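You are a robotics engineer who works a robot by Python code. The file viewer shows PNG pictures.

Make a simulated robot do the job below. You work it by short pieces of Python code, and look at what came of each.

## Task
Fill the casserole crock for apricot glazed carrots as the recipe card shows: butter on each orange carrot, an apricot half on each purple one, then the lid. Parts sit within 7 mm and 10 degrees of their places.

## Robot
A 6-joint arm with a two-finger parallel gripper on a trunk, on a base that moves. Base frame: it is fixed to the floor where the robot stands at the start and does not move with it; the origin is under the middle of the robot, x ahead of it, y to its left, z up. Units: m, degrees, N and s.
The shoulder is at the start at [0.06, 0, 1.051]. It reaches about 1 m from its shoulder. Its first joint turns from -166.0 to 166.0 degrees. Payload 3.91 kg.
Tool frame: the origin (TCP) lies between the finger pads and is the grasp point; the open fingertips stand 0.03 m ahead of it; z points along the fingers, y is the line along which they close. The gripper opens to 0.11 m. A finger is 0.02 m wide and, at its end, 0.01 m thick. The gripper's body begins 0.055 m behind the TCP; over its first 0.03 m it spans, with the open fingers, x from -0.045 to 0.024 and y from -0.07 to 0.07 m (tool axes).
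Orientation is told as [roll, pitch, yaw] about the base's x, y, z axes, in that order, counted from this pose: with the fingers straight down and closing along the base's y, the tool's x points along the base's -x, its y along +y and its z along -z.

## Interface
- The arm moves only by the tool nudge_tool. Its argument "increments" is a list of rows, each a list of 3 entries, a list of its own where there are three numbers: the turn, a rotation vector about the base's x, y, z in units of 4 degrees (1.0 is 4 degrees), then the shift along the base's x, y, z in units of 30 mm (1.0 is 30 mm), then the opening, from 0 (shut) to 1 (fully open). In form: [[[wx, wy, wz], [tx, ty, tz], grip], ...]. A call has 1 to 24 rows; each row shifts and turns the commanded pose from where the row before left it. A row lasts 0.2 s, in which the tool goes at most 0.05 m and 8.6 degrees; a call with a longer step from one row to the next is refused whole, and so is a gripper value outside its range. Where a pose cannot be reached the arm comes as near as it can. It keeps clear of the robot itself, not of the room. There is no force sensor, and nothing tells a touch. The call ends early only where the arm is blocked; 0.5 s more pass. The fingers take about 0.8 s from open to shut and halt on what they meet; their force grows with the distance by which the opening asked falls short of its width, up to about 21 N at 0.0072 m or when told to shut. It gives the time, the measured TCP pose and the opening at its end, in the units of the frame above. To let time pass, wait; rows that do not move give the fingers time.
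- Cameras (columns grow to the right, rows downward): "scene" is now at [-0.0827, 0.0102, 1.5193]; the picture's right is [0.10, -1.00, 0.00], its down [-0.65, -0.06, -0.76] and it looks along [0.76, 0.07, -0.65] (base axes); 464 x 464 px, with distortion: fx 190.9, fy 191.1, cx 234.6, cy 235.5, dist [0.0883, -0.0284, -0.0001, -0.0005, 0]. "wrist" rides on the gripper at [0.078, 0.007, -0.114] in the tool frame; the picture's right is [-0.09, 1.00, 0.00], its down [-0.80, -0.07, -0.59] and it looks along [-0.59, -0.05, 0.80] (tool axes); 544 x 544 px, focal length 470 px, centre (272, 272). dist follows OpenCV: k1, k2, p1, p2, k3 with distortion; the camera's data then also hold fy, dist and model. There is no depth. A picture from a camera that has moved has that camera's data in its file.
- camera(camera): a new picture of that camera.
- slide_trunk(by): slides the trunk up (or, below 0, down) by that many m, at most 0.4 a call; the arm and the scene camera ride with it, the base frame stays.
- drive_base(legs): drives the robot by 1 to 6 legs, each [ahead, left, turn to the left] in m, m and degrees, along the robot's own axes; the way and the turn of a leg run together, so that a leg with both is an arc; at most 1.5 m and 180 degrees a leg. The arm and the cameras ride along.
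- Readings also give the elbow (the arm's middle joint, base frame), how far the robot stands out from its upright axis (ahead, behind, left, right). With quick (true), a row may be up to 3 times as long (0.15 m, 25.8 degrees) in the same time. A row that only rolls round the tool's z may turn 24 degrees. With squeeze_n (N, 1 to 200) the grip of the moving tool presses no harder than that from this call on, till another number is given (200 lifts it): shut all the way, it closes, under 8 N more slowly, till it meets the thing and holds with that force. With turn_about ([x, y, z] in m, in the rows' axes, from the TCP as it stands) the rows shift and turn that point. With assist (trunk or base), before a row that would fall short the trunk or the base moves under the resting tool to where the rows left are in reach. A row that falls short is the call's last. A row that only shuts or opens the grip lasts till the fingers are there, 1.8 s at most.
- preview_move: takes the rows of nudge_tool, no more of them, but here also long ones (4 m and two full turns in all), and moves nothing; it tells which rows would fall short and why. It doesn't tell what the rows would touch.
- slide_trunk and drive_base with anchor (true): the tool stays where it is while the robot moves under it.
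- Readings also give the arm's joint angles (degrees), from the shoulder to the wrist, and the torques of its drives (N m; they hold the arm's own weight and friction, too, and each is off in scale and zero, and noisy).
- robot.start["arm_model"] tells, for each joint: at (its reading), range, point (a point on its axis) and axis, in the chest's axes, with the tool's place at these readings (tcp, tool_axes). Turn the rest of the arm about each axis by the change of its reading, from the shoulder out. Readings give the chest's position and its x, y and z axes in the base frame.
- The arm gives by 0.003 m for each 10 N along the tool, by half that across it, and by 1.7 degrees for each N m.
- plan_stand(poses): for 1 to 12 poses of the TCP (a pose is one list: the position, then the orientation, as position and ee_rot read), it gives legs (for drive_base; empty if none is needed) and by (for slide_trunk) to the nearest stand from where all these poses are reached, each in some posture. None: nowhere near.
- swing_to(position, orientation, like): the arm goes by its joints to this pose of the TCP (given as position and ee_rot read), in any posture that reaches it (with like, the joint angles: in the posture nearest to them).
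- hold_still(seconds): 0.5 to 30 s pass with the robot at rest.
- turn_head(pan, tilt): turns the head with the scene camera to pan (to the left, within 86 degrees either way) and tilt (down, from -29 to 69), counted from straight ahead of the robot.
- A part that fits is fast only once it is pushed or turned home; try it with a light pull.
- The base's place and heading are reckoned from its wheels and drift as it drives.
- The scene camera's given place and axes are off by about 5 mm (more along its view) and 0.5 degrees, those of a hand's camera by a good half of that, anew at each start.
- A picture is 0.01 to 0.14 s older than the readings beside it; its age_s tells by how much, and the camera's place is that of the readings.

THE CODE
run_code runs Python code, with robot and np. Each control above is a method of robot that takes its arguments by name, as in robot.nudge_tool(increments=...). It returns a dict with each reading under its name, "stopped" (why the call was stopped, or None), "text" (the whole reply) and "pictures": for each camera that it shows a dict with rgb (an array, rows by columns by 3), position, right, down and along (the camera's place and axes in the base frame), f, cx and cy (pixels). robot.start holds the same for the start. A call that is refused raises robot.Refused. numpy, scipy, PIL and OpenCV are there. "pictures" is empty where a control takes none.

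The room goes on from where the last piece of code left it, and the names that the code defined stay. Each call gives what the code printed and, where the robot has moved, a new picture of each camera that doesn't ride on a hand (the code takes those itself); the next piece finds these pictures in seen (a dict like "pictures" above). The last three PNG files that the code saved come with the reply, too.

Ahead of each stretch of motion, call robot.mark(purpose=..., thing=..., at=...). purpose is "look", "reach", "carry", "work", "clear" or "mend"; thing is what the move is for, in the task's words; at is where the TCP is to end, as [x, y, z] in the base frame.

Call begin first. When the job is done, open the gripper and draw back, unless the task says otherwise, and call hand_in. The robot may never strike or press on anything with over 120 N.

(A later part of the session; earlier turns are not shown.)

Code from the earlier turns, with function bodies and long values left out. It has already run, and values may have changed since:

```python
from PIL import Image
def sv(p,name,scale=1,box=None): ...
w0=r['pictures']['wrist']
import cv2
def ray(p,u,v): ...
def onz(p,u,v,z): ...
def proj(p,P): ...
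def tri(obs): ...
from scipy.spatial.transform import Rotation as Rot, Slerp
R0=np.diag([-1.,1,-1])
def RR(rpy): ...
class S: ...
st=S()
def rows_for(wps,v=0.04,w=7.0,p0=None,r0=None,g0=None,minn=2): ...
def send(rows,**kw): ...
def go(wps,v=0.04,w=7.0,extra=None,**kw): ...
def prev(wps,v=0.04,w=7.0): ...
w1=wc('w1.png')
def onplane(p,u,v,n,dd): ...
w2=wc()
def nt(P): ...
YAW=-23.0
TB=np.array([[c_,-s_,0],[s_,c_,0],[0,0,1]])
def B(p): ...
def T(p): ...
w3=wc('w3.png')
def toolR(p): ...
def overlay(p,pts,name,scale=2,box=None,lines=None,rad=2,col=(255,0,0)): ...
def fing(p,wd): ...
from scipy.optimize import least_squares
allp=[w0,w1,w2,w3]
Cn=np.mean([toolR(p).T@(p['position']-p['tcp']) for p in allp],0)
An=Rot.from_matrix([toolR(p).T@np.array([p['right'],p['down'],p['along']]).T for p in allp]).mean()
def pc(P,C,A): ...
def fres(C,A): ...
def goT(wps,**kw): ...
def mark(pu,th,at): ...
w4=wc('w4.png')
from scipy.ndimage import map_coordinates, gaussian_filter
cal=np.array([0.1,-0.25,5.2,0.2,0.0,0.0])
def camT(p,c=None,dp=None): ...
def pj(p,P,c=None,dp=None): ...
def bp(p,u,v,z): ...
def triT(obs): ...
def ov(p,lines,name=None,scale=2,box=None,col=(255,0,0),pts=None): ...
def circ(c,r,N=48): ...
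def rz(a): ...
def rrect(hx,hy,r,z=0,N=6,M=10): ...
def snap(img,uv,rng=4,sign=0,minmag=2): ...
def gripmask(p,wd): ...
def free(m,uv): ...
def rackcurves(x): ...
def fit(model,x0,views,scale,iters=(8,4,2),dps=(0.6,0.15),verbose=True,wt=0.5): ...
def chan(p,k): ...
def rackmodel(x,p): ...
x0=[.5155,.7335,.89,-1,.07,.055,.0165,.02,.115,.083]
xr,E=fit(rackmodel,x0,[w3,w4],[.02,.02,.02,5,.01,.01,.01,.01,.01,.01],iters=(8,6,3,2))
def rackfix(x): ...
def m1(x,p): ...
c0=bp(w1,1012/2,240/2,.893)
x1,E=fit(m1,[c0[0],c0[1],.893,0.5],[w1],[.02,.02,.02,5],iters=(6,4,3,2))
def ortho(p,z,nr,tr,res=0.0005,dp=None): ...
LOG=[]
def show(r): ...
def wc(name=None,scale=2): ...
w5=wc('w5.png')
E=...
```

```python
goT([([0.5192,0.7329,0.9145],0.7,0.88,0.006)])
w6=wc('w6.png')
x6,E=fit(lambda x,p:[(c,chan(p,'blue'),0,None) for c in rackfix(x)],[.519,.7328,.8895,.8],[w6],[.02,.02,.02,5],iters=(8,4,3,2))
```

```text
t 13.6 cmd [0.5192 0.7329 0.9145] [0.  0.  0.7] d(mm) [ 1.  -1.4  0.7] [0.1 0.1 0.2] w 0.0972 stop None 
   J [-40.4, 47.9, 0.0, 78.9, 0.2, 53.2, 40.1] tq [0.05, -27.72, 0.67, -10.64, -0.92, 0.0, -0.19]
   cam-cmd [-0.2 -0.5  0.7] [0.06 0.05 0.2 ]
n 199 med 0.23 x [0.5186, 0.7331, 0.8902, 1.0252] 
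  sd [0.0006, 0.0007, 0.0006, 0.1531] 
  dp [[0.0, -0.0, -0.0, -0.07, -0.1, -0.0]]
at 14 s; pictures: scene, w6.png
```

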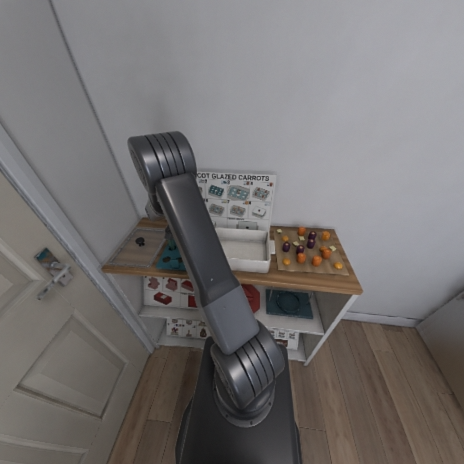

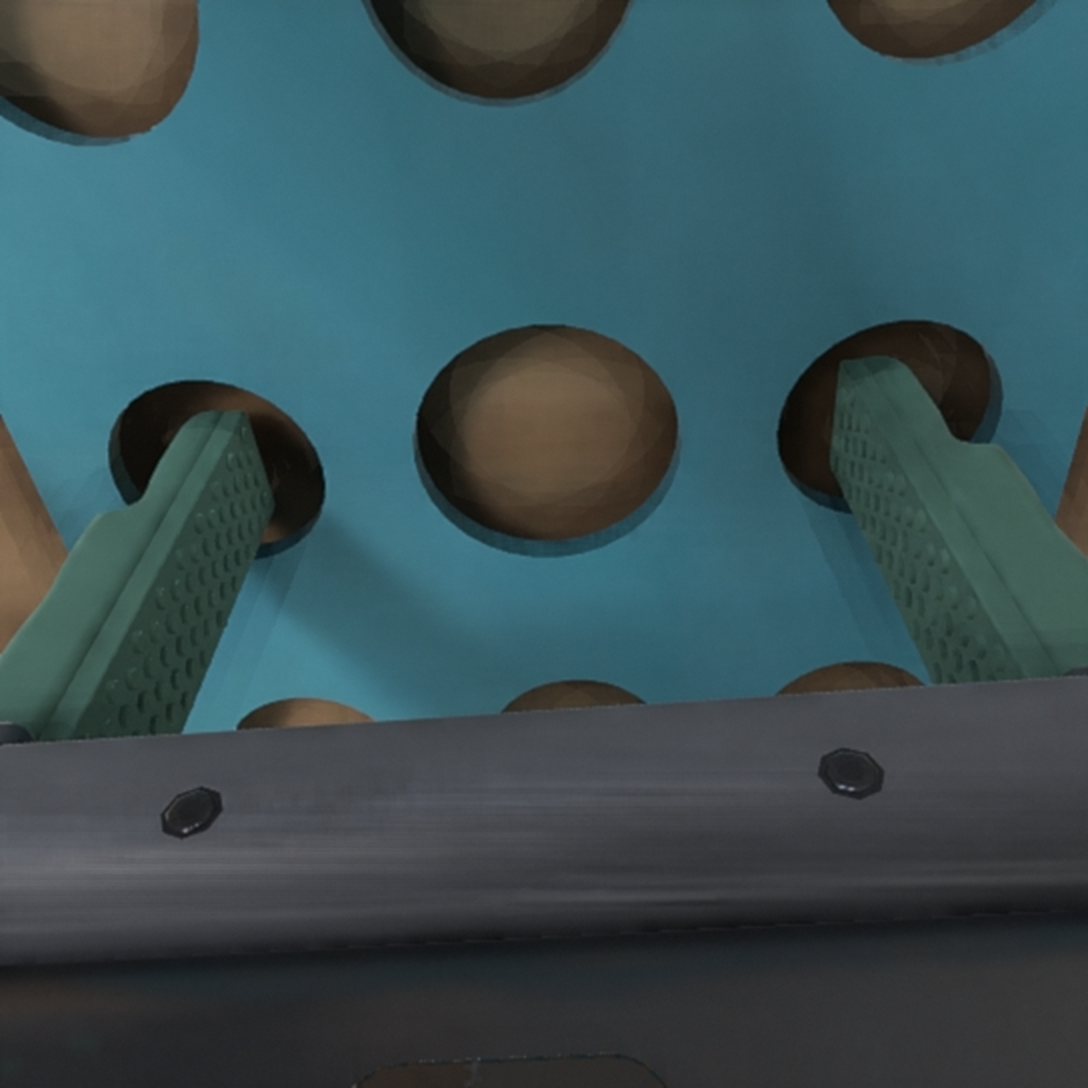

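```python
# weighted camera pose: mostly the commanded pose, partly the (noisy) reported one
def camT(p,c=None,dp=None):
    c=cal if c is None else c
    if 'base' not in p:
        A=Rot.from_matrix(np.array([p['right'],p['down'],p['along']]).T);C=np.array(p['position'])
        if 'cmd' in p:
            Rt=p['cmd'][1].as_matrix()@R0;Ac=Rot.from_matrix(Rt)*An
            Rr=toolR(p);Ar=Rot.from_matrix(Rr)*An
            C=0.6*(p['cmd'][0]+Rt@Cn)+0.2*C+0.2*(p['tcp']+Rr@Cn);A=Rot.concatenate([Ac,A,Ar]).mean(weights=[.3,.4,.3])
        p['base']=(C,A)
    C,A=p['base']
    Rt=(A*An.inv()).as_matrix();C=C+Rt@c[:3]/1000
    A=(A*Rot.from_rotvec(np.radians(c[3:]))).as_matrix();C=TB.T@C;A=TB.T@A
    if 'reg' in p: C=p['reg'][0]@C+p['reg'][1];A=p['reg'][0]@A
    if dp is not None:
        C=C+dp[:3]/1000;A=Rot.from_rotvec(np.radians(dp[3:])).as_matrix()@A
    return C,A
Rg=rz(0.95-x1[3]);tg=np.array([.519,.733,.8898])-Rg@x1[:3]
for p in (w0,w1,w2): p['reg']=(Rg,tg)
print('handle corner',triT([(w1,840/2,255/2),(w3,245/2,515/2)]),triT([(w1,806/2,381/2),(w3,305/2,690/2)]))
for z in(.945,.955,.965):
  print(z,[bp(w1,u/2,v/2,z).round(4).tolist() for u,v in[(500,172),(500,192),(530,470),(250,340),(262,340),(790,310),(778,310)]], bp(w3,40/2,392/2,z).round(4),bp(w3,40/2,409/2,z).round(4))
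print('bottom',bp(w1,250,41,.882),bp(w3,50,150,.882),'floor back',bp(w1,265,190,.886))
sv(w1,'a.png',4,(90,20,430,250));sv(w3,'b.png',5,(0,130,170,380))
```

```text
handle corner (array([0.4805, 0.6239, 0.939 ]), [[0.2, -0.8], [-0.1, 1.0]]) (array([0.5623, 0.6258, 0.9393]), [[0.1, -0.9], [-0.1, 1.2]])
0.945 [[0.4285, 0.4709, 0.945], [0.4379, 0.4704, 0.945], [0.624, 0.4776, 0.945], [0.5154, 0.3452, 0.945], [0.5157, 0.3509, 0.945], [0.5082, 0.6053, 0.945], [0.5079, 0.5995, 0.945]] [0.4278 0.5773 0.945 ] [0.4333 0.5751 0.945 ]
0.955 [[0.4216, 0.4712, 0.955], [0.4307, 0.4707, 0.955], [0.6114, 0.4777, 0.955], [0.506, 0.3492, 0.955], [0.5063, 0.3548, 0.955], [0.499, 0.6017, 0.955], [0.4987, 0.596, 0.955]] [0.4232 0.5836 0.955 ] [0.4285 0.5815 0.955 ]
0.965 [[0.4148, 0.4715, 0.965], [0.4236, 0.471, 0.965], [0.5987, 0.4778, 0.965], [0.4966, 0.3532, 0.965], [0.4968, 0.3586, 0.965], [0.4898, 0.598, 0.965], [0.4895, 0.5925, 0.965]] [0.4186 0.5899 0.965 ] [0.4237 0.5879 0.965 ]
bottom [0.42686554 0.47136411 0.882     ] [0.42361945 0.57251321 0.882     ] floor back [0.61130751 0.4793326  0.886     ]
at 14 s; pictures: a.png, b.png
```

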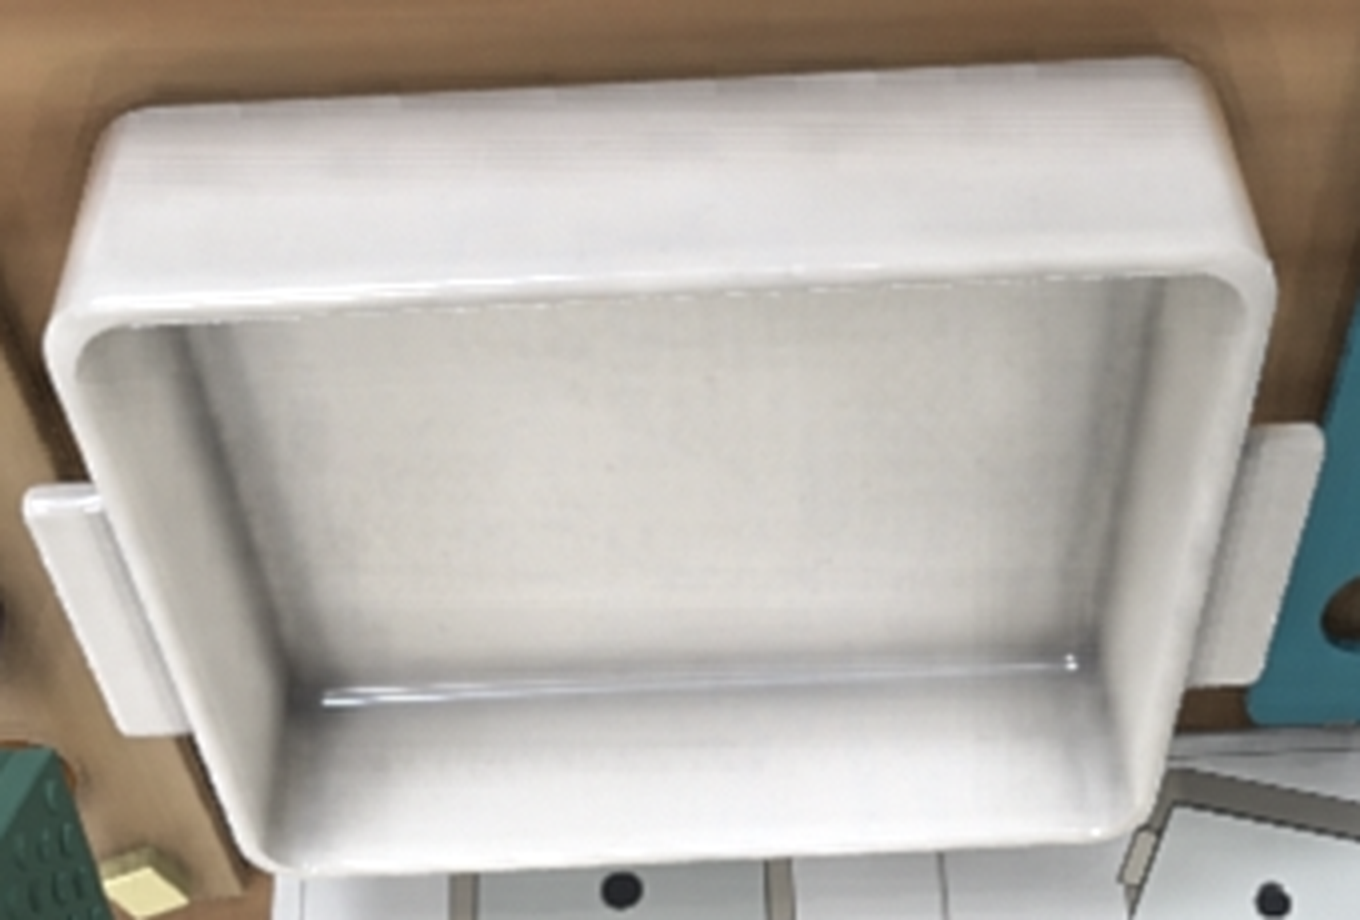

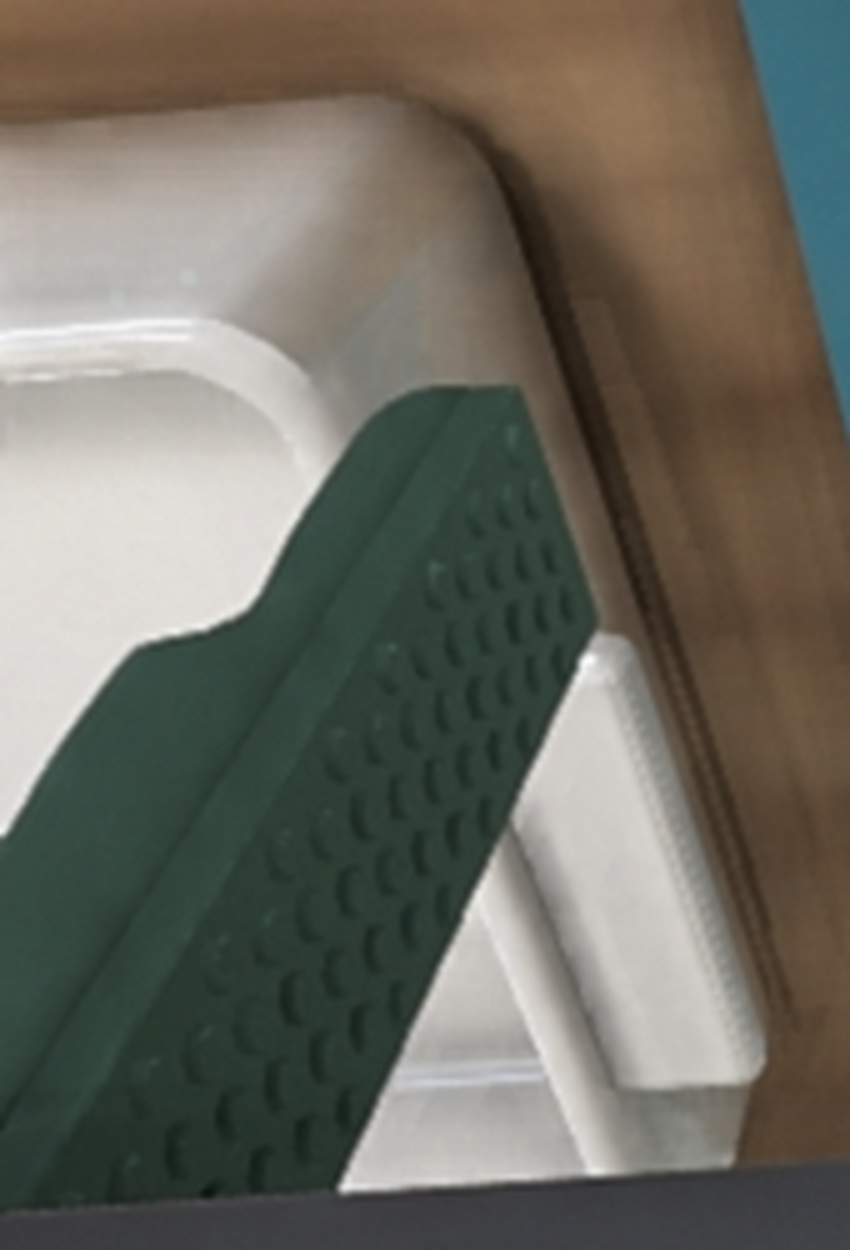

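```python
def seg(a,b,N=30): return np.linspace(a,b,N)
def crockcurves(x,p=None):
    cx,cy,z,yaw,hx,hy,wall,zb=x;Rz=rz(yaw);c=np.array([cx,cy,0])
    L={'outR':seg((-hx+.02,-hy,z-.002),(hx-.02,-hy,z-.002)),'outL':seg((-hx+.02,hy,z-.002),(hx-.02,hy,z-.002)),
       'botF':seg((-hx,-hy+.02,zb),(-hx,hy-.02,zb)),'inF':seg((-hx+wall,-hy+.025,z-.001),(-hx+wall,hy-.025,z-.001)),
       'outB':seg((hx,-hy+.02,z-.001),(hx,hy-.02,z-.001)),'botL':seg((-hx+.02,hy,zb),(-.01,hy,zb)),
       'inR':seg((-hx+.02,-hy+wall,z-.001),(hx-.02,-hy+wall,z-.001)),'inL':seg((-hx+.02,hy-wall,z-.001),(hx-.02,hy-wall,z-.001))}
    return {k:v@Rz.T+c for k,v in L.items()}
def cm(x,p):
    L=crockcurves(x);ks=['outR','outL','botF','inF','outB'] if p is w1 else ['botF','inF','botL'] if p is w3 else ['botF']
    out=[]
    for k in ks:
        keep=None
        if k in('outR','outL'): keep=abs(L[k][:,0]-x[0])>.048
        out.append((L[k],chan(p,'blue'),0,keep))
    return out
xc,E=fit(cm,[.5215,.4753,.951,0.7,.0965,.128,.006,.883],[w0,w1,w3],[.01,.01,.01,3,.005,.005,.001,.01],iters=(4,3,2))
ov(w1,list(crockcurves(xc).values()),'a.png',4,(90,20,430,250),pts=E[1]);ov(w3,list(crockcurves(xc).values()),'b.png',4,(0,130,170,380),pts=E[2]);
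```

```text
n 207 med 0.04 x [0.5241, 0.4752, 0.9472, 0.9439, 0.0978, 0.1299, 0.0065, 0.8815] 
  sd [0.0017, 0.0011, 0.0018, 0.1167, 0.0008, 0.0007, 0.0008, 0.002] 
  dp [[0.15, 0.0, 0.13, 0.02, -0.11, -0.02], [-0.11, -0.0, -0.01, -0.03, 0.04, -0.0], [-0.06, -0.0, -0.1, 0.01, -0.03, 0.0]]
at 14 s; pictures: a.png, b.png
```

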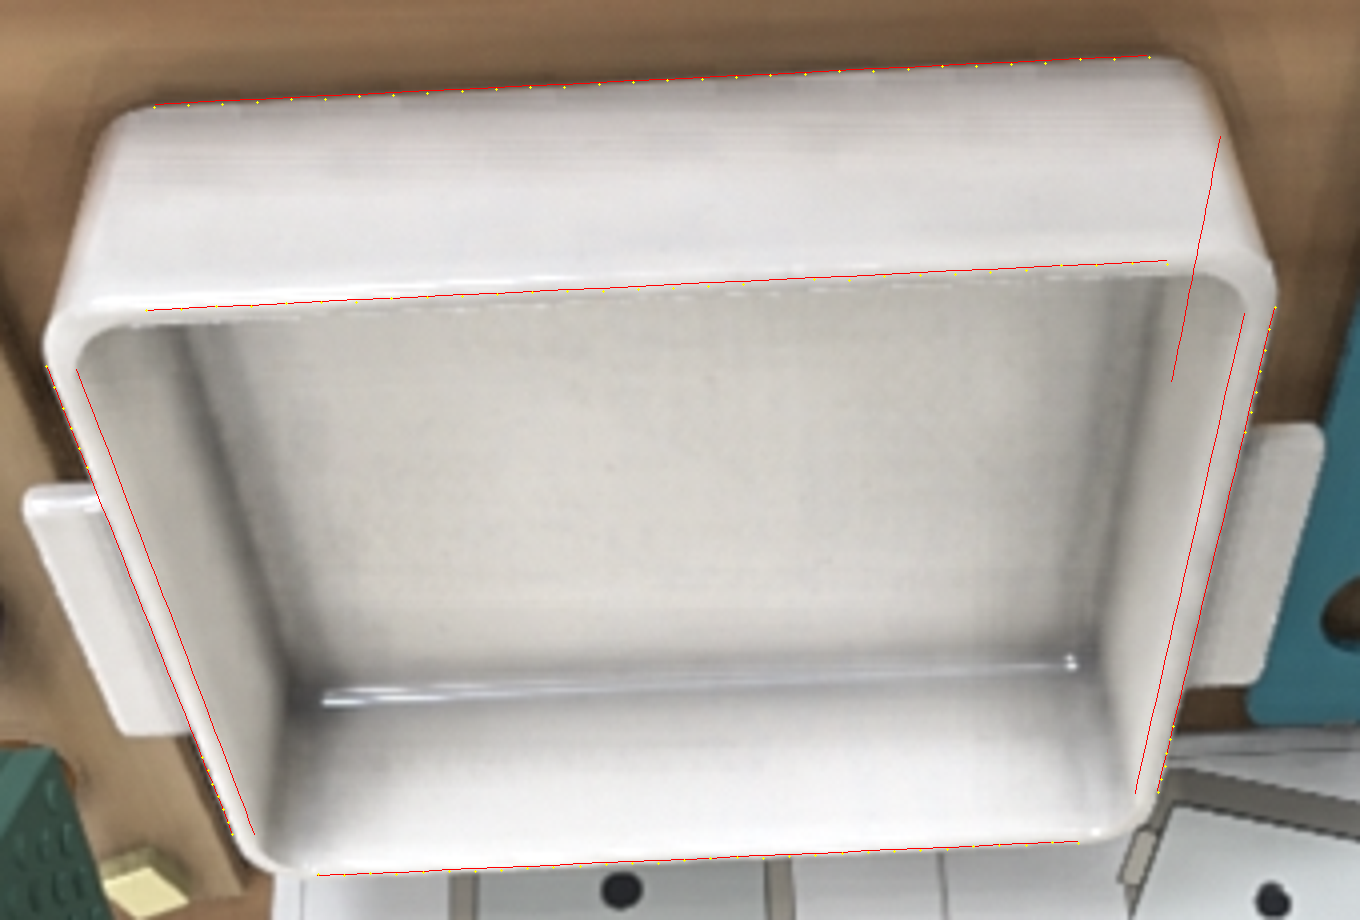

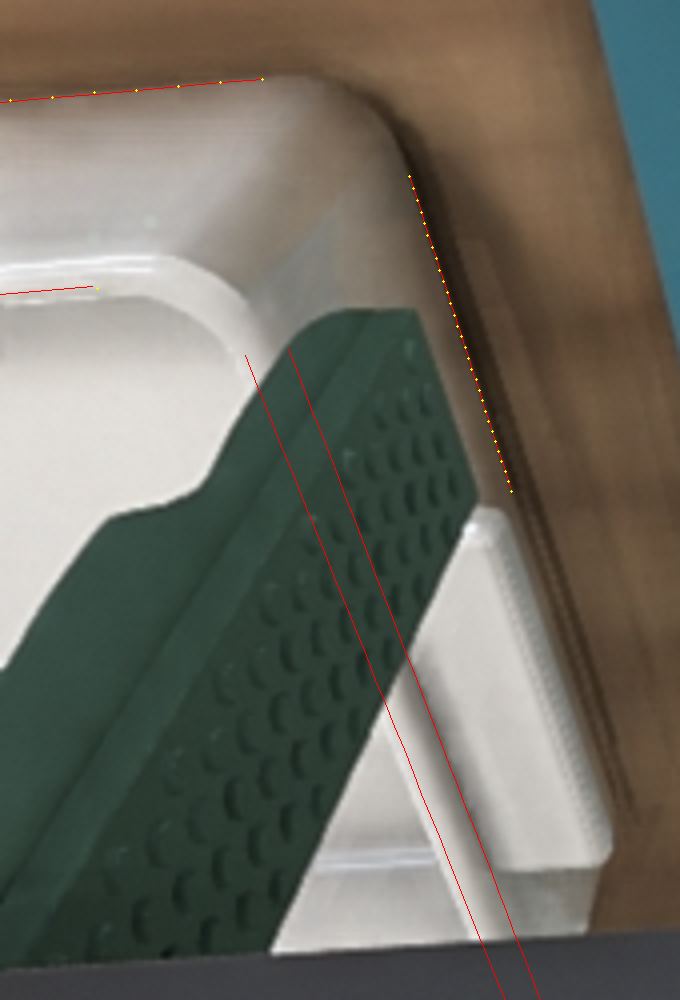

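```python
def grip(g,**kw):
    r=robot.nudge_tool(increments=[[[0,0,0],[0,0,0],g]],**kw);st.last=r;st.g=g;show(r);return r
r=grip(0.0)
w7=wc('w7.png')
```

```text
t 15.1 cmd [0.5192 0.7329 0.9145] [0.  0.  0.7] d(mm) [ 0.8 -0.9  0.9] [-0.1  0.1  0.2] w 0.079 stop None 
   J [-40.6, 47.9, 0.0, 78.8, 0.0, 53.3, 40.4] tq [-1.02, -26.62, 0.33, -9.9, -0.75, -0.19, -0.06]
   cam-cmd [ 0.5 -0.4 -0.3] [-0.14  0.01  0.16]
at 15 s; pictures: scene, w7.png
```

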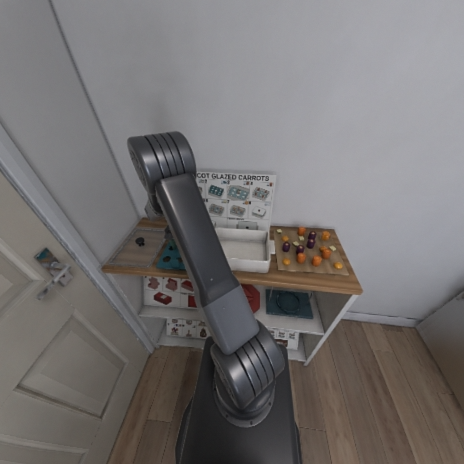

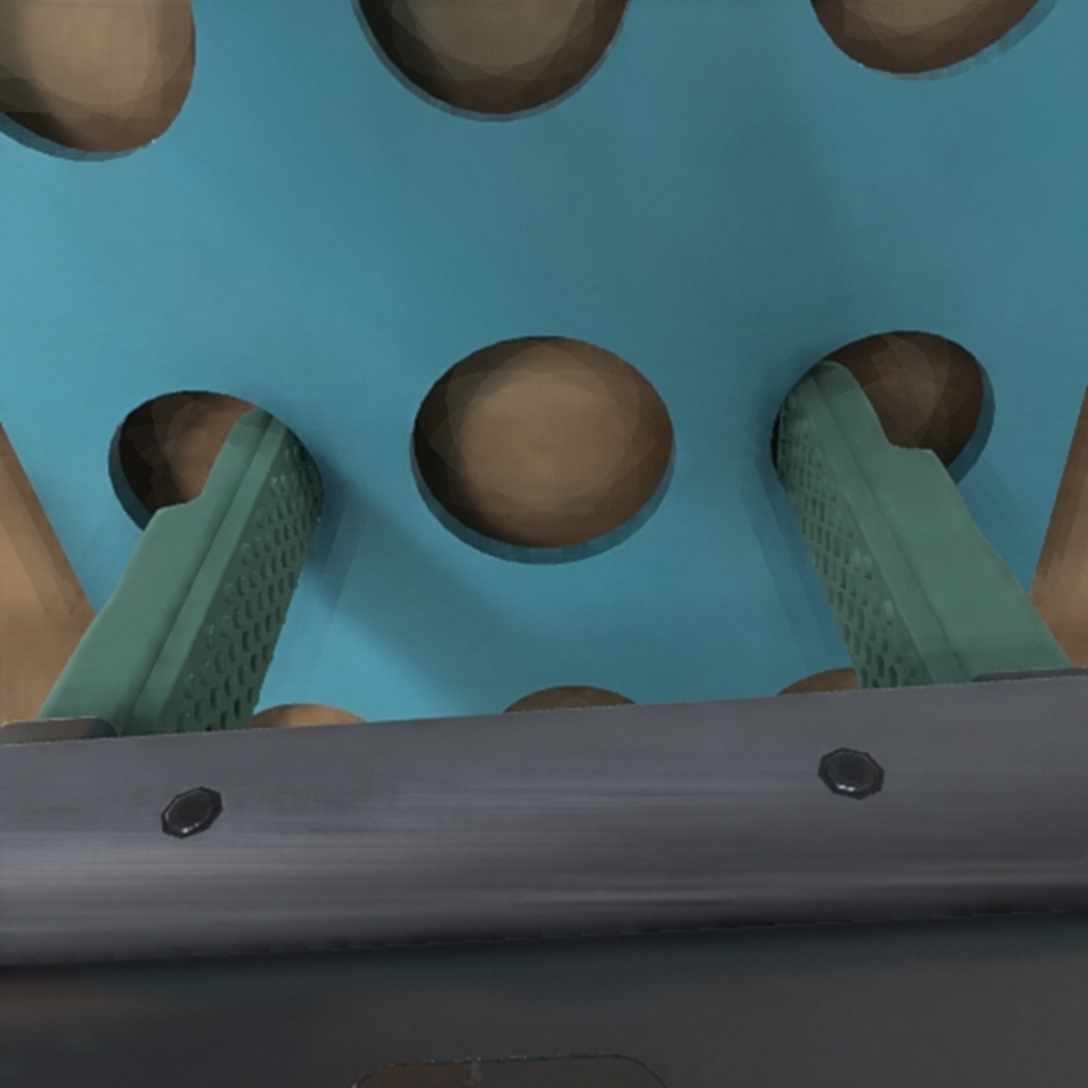

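```python
def rack6(x):
    Rm=rz(x[3])@Rot.from_euler('xy',x[4:6],degrees=True).as_matrix()
    return [c@Rm.T+x[:3] for c in rackfix([0,0,0,0])]
def rm6(x,p): return [(c,chan(p,'blue'),0,None) for c in rack6(x)]
for p in (w5,w6,w7):
    x7,E=fit(rm6,[.521,.7328,.8895,.8,0,0],[p],[.02,.02,.02,5,5,5],iters=(10,6,4,2),dps=(.01,.001))
ov(w7,rack6(x7),'a.png',pts=E[0]);
```

```text
n 224 med 0.25 x [0.5187, 0.7329, 0.8896, 0.9291, 0.0157, 0.2161] 
  sd [0.0, 0.0, 0.0001, 0.0297, 0.0674, 0.0588] 
  dp [[0.0, -0.0, -0.0, 0.0, -0.0, 0.0]]
n 198 med 0.19 x [0.5188, 0.7332, 0.8897, 0.9945, 0.1319, 0.1084] 
  sd [0.0, 0.0, 0.0001, 0.0331, 0.0739, 0.0589] 
  dp [[0.0, 0.0, -0.0, 0.0, 0.0, -0.0]]
n 160 med 0.22 x [0.5206, 0.7322, 0.8896, 1.1962, 0.1473, 0.1667] 
  sd [0.0, 0.0, 0.0001, 0.0308, 0.0723, 0.0726] 
  dp [[0.0, 0.0, 0.0, 0.0, -0.0, -0.0]]
at 15 s; pictures: a.png
```

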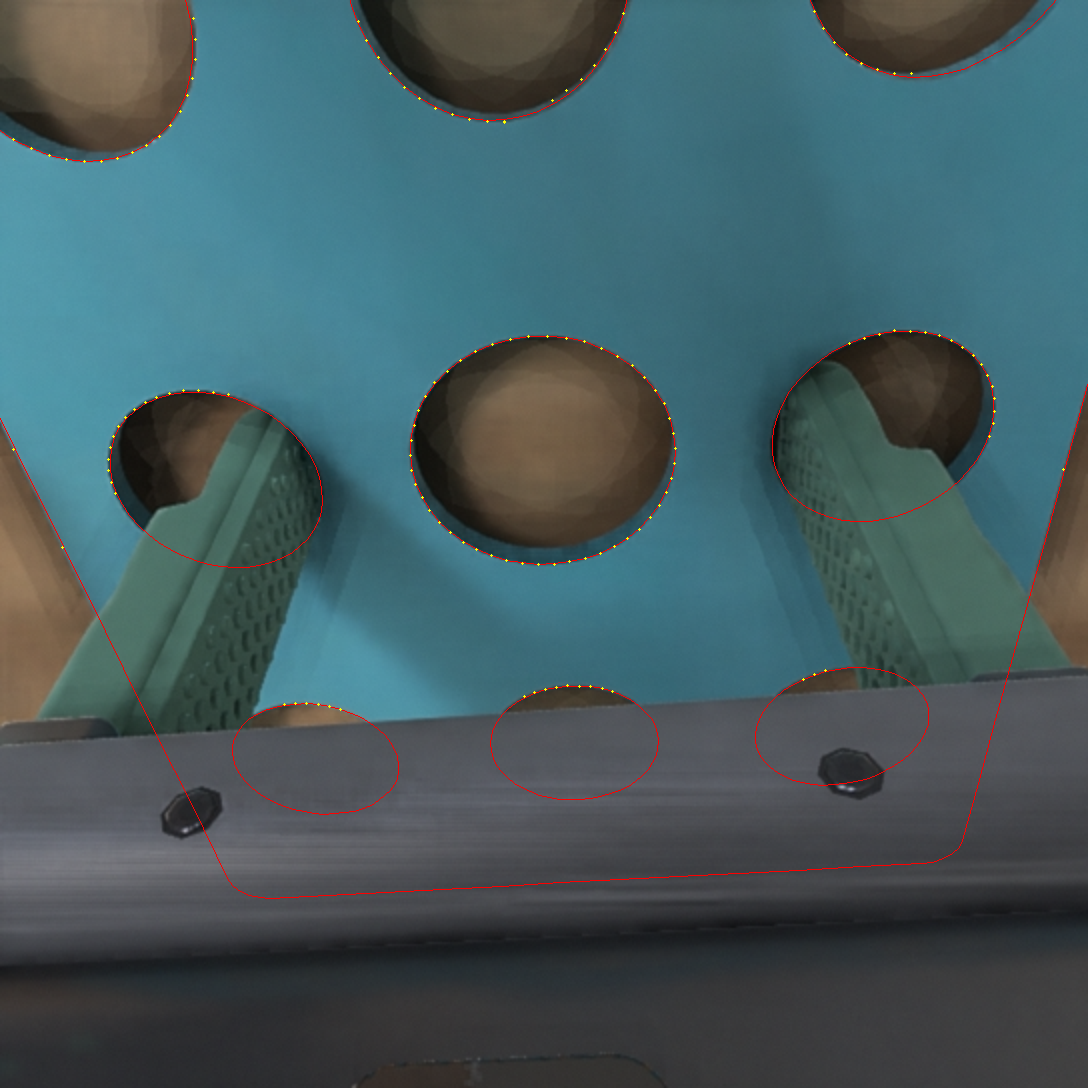

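```python
mark('carry','insert rack into the crock',[0.522,0.4758,0.92])
wp=[([0.5192,0.7329,0.935],0.7,0,0.012),([0.519,0.73,1.0],0.0,0,0.03),([0.519,0.70,1.025],-12,0),([0.521,0.50,1.025],-84,0),([0.522,0.4758,1.012],-89.55,0),([0.522,0.4758,0.995],-89.55,0,0.015)]
goT(wp,w=6.0)
w8=wc('w8.png')
x8,E=fit(rm6,[.522,.4747,.970,-89.05,0,0],[w8],[.02,.02,.02,5,5,5],iters=(10,6,4,2),dps=(.01,.001))
```

```text
t 20.3 cmd [0.522  0.4758 0.995 ] [  0.    0.  -89.6] d(mm) [ 2.  -0.4  1.1] [ 0.  -0.1 -0.2] w 0.079 stop None 
   J [-14.0, 31.7, 0.0, 92.3, -0.2, 55.9, 104.5] tq [-0.64, -22.06, 0.71, -11.97, -1.13, 0.12, -0.16]
   cam-cmd [ 2.  -1.9 -0.8] [-0.15 -0.05  0.01]
n 141 med 0.37 x [0.5224, 0.4741, 0.97, -89.2029, -0.0017, -0.5491] 
  sd [0.0, 0.0, 0.0001, 0.0378, 0.0897, 0.0953] 
  dp [[0.0, 0.0, -0.0, 0.0, 0.0, -0.0]]
at 20 s; pictures: scene, w8.png
```

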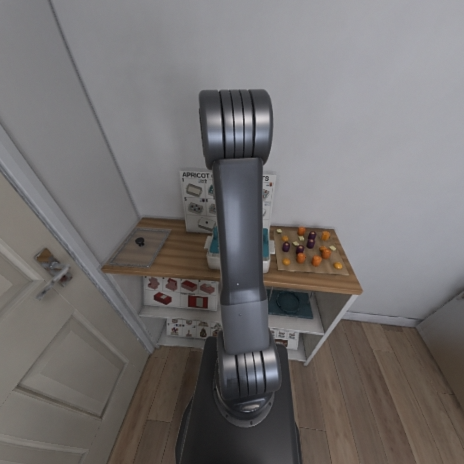

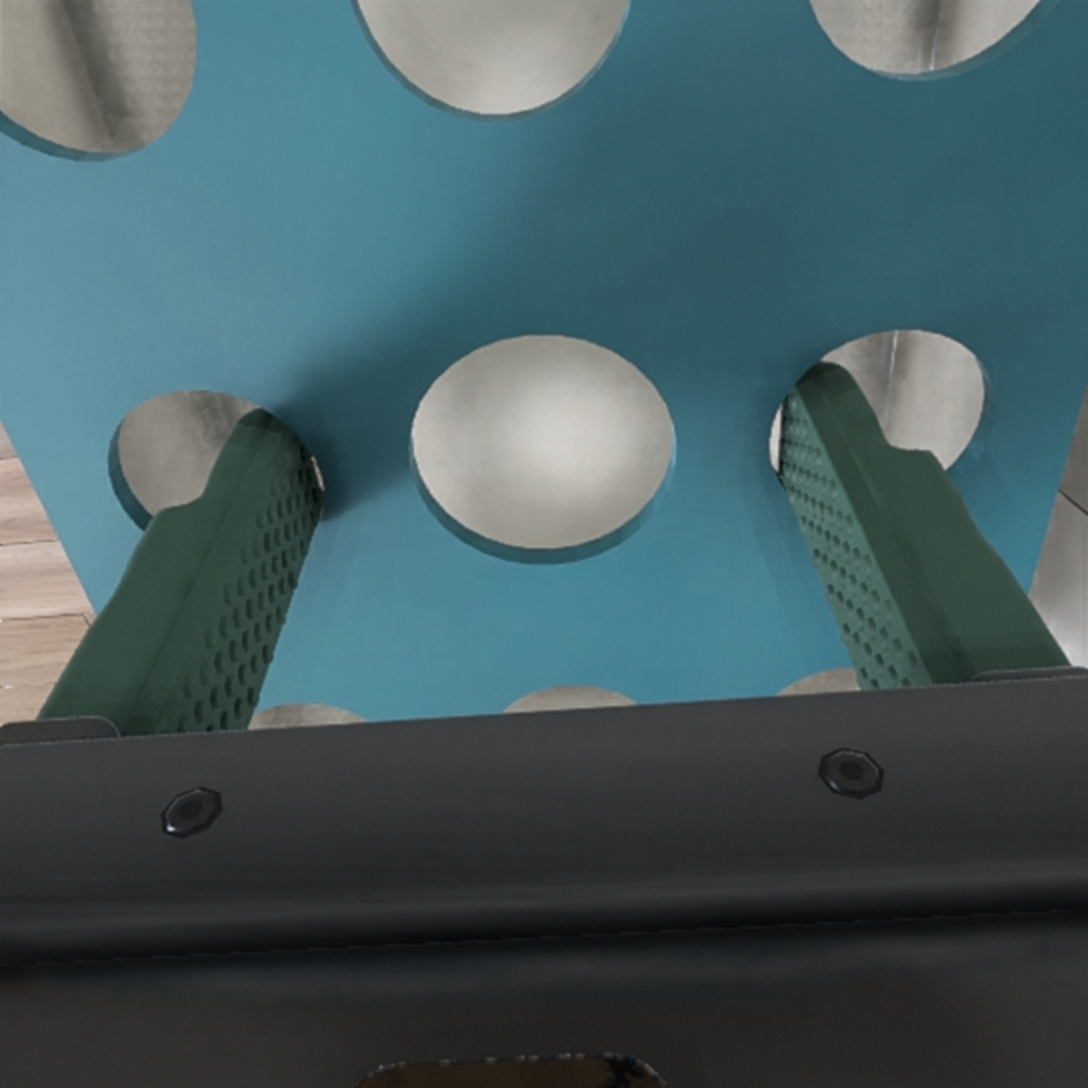

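```python
s8=seen['scene']
for nm,uv in [('front j',(75,40)),('front j',(108,125)),('back j',(935,40)),('back j',(895,360))]:
    print(nm,bp(w8,uv[0]/2,uv[1]/2,.886).round(4))
CR=np.array([.5222,.4752]);CY=0.95
def cP(a,b,z): return rz(CY)@np.array([a,b,0])+[CR[0],CR[1],z]
L=[rrect(.0905,.1225,.012,z)@rz(CY).T+[CR[0],CR[1],0] for z in(.886,.949)]+[rrect(.097,.129,.018,.949)@rz(CY).T+[CR[0],CR[1],0]]
ov(w8,L,'a.png');sv(s8,'b.png',12,(195,215,290,285))
```

```text
front j [0.4306 0.5313 0.886 ]
front j [0.4316 0.5148 0.886 ]
back j [0.6071 0.517  0.886 ]
back j [0.6089 0.4451 0.886 ]
at 20 s; pictures: a.png, b.png
```

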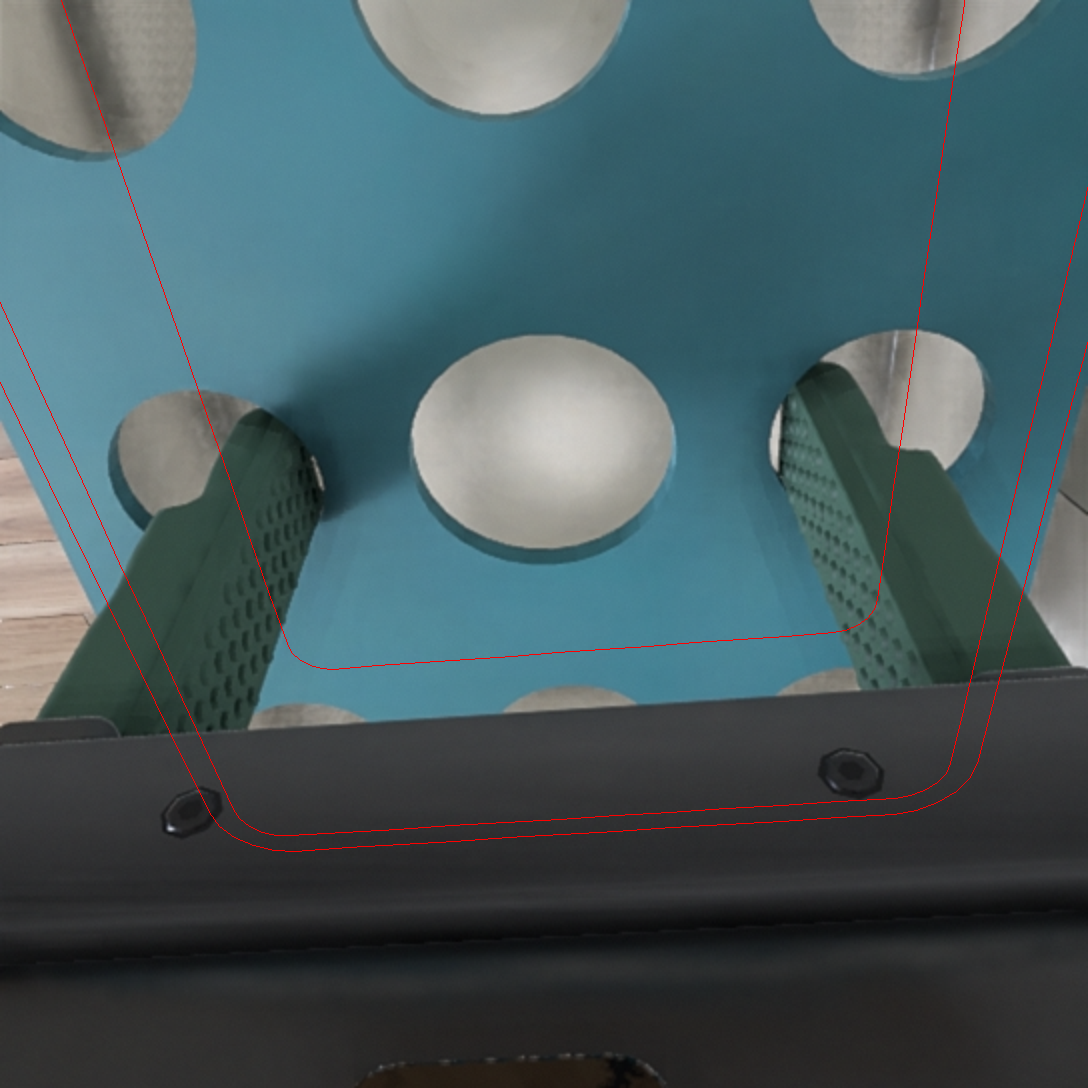

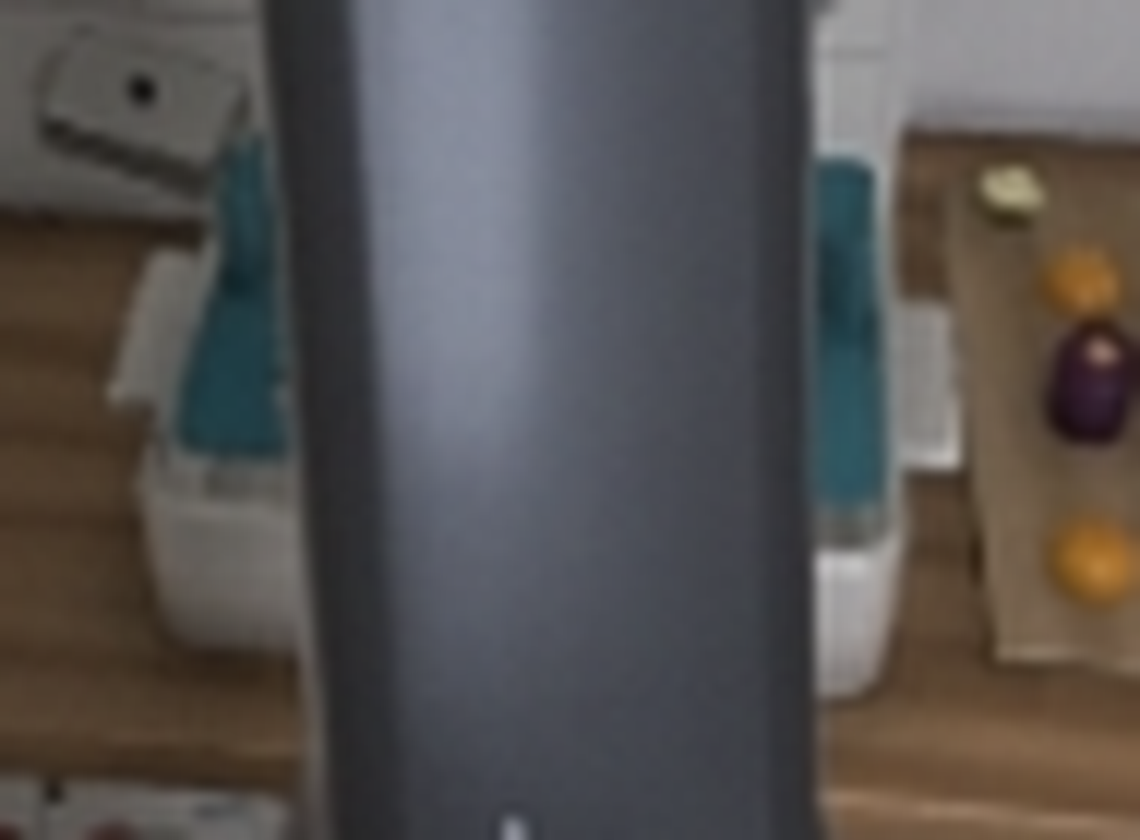

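```python
goT([([0.5207,0.4758,0.985],-89.5,0,0.01),([0.5207,0.4758,0.966],-89.5,0,0.008)])
w9=wc('w9.png')
x9,E=fit(rm6,[.521,.4747,.941,-89.05,0,0],[w9],[.02,.02,.02,5,5,5],iters=(10,6,4,2),dps=(.01,.001))
ov(w9,L,'w9.png');
```

```text
t 21.7 cmd [0.5207 0.4758 0.966 ] [  0.    0.  -89.5] d(mm) [ 0.1 -1.4 -0.1] [ 0.  -0.1 -0.2] w 0.079 stop None 
   J [-14.2, 34.3, 0.0, 94.2, -0.2, 51.4, 104.6] tq [-0.41, -22.67, 0.38, -10.49, -1.03, 0.0, -0.19]
   cam-cmd [-0.  -2.3 -0.8] [-0.09 -0.06  0.  ]
n 154 med 0.36 x [0.5202, 0.4736, 0.9404, -89.2717, -0.0725, -0.4241] 
  sd [0.0, 0.0, 0.0001, 0.0324, 0.0794, 0.0812] 
  dp [[-0.0, 0.0, -0.0, 0.0, -0.0, -0.0]]
at 22 s; pictures: scene, w9.png
```

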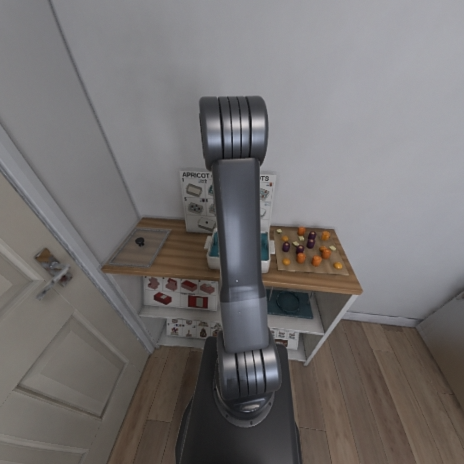

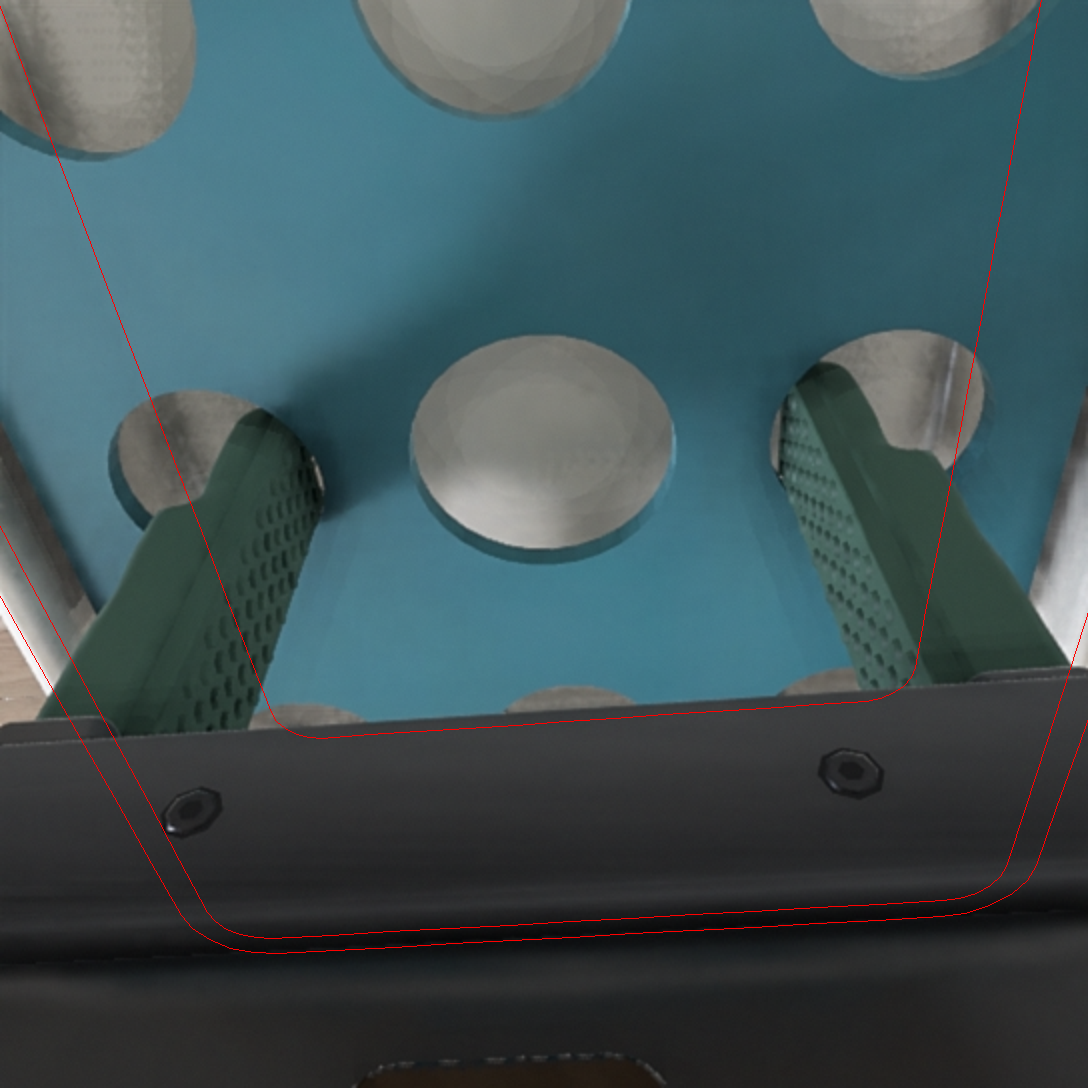

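```python
goT([([0.5207,0.4764,0.93],-89.4,0,0.018),([0.5207,0.4764,0.9205],-89.4,0,0.006)])
w10=wc('w10.png')
x10,E=fit(rm6,[.5205,.4747,.8955,-89.05,0,0],[w10],[.02,.02,.02,5,5,5],iters=(10,6,4,2),dps=(.01,.001))
```

```text
t 22.9 cmd [0.5207 0.4764 0.9205] [  0.    0.  -89.4] d(mm) [0.9 0.5 2.6] [-0.1  0.  -0.2] w 0.079 stop None 
   J [-14.3, 39.0, 0.0, 95.7, 0.0, 45.3, 104.5] tq [-0.87, -21.09, 0.19, -8.94, -0.63, 0.25, -0.07]
   cam-cmd [1.7 0.3 2.3] [-0.06  0.03 -0.13]
n 154 med 0.36 x [0.5208, 0.4753, 0.8963, -89.0709, 0.2995, -0.0537] 
  sd [0.0, 0.0, 0.0001, 0.0369, 0.095, 0.0841] 
  dp [[-0.0, 0.0, -0.0, 0.0, -0.0, 0.0]]
at 23 s; pictures: scene, w10.png
```

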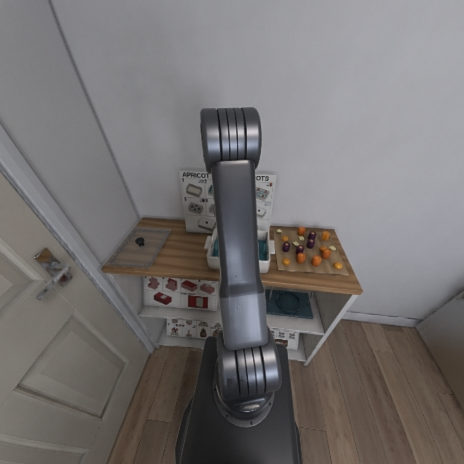

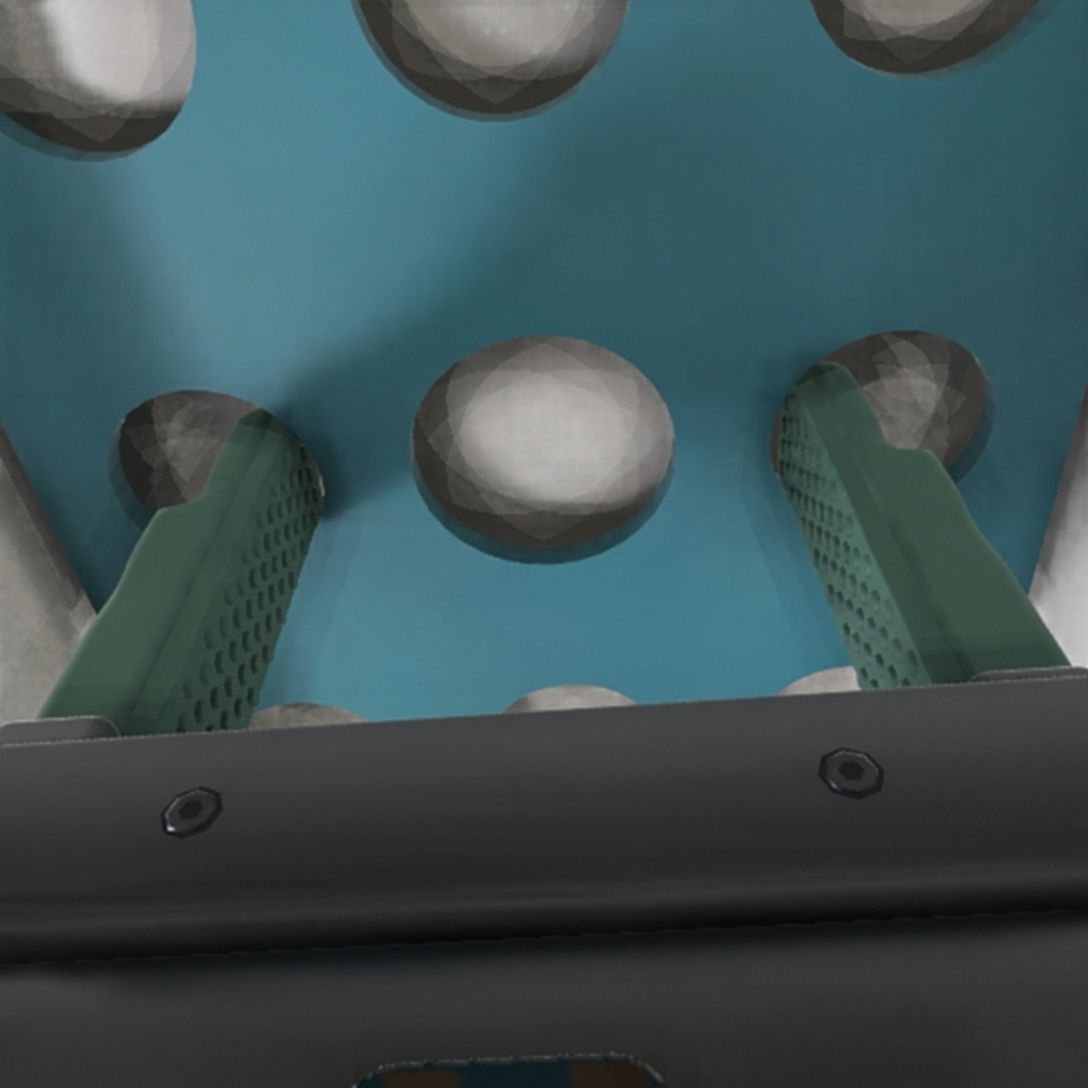

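```python
mark('clear','insert rack in the crock',[0.5207,0.4764,1.0])
goT([([0.5207,0.4764,0.9225],None,0.88)],extra=[0.88])
mark('reach','glaze jar',[0.665,0.075,0.93])
goT([([0.5207,0.4764,0.95],None,0.88,0.02),([0.522,0.472,1.02],-89.4,0.9),([0.55,0.39,1.085],-89.4,1),([0.59,0.245,1.10],-89.4,1)])
w11=wc('w11.png')
```

```text
t 23.8 cmd [0.5207 0.4764 0.9225] [  0.    0.  -89.4] d(mm) [ 1.1 -0.8  0.2] [ 0.2  0.  -0.1] w 0.097 stop None 
   J [-14.3, 39.0, 0.0, 95.8, -0.2, 44.8, 104.7] tq [-0.46, -23.62, 0.36, -8.63, -0.89, -0.05, -0.08]
t 27.0 cmd [0.59  0.245 1.1  ] [  0.    0.  -89.4] d(mm) [ 2.2 -0.1 -2. ] [0.1 0.1 0.3] w 0.1101 stop None 
   J [12.6, 35.2, 0.0, 67.0, 0.1, 77.5, 77.2] tq [-0.58, -25.89, 0.61, -13.33, -1.12, 0.0, -0.13]
   cam-cmd [-0.1 -1.3 -0.9] [ 0.03 -0.03  0.34]
at 27 s; pictures: scene, w11.png
```

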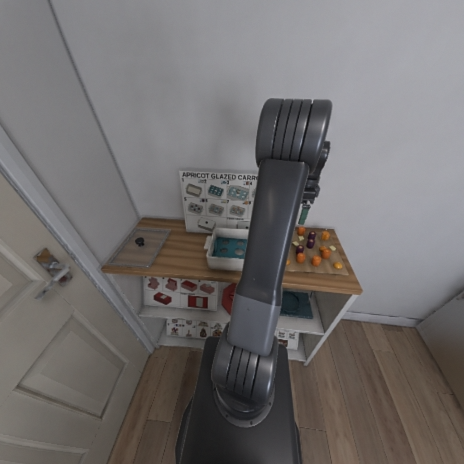

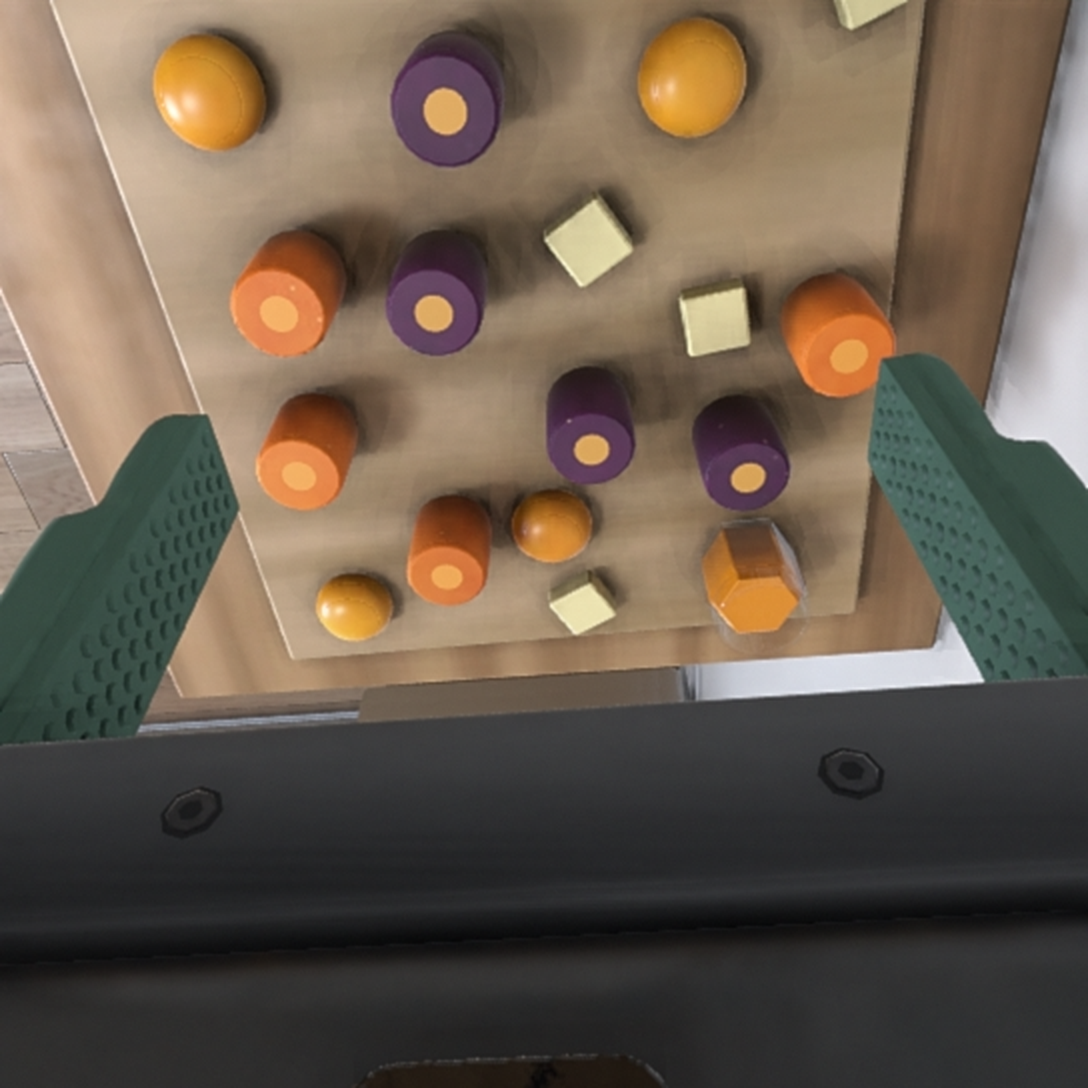

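```python
sv(w11,'a.png',10,(330,240,430,340))
im=Image.fromarray(w2['rgb'][::-1,::-1])
a=im.crop((312,342,358,394)).resize((46*18,52*18),Image.BICUBIC);b=im.crop((356,298,396,332)).resize((40*18,34*18),Image.BICUBIC)
o=Image.new('RGB',(46*18+40*18,52*18));o.paste(a,(0,0));o.paste(b,(46*18,0));o.save('b.png')
Image.fromarray(ortho(w11,.885,(.42,.78),(.0,.34),.0004)).save('c.png')
```

```text
at 27 s; pictures: a.png, b.png, c.png
```

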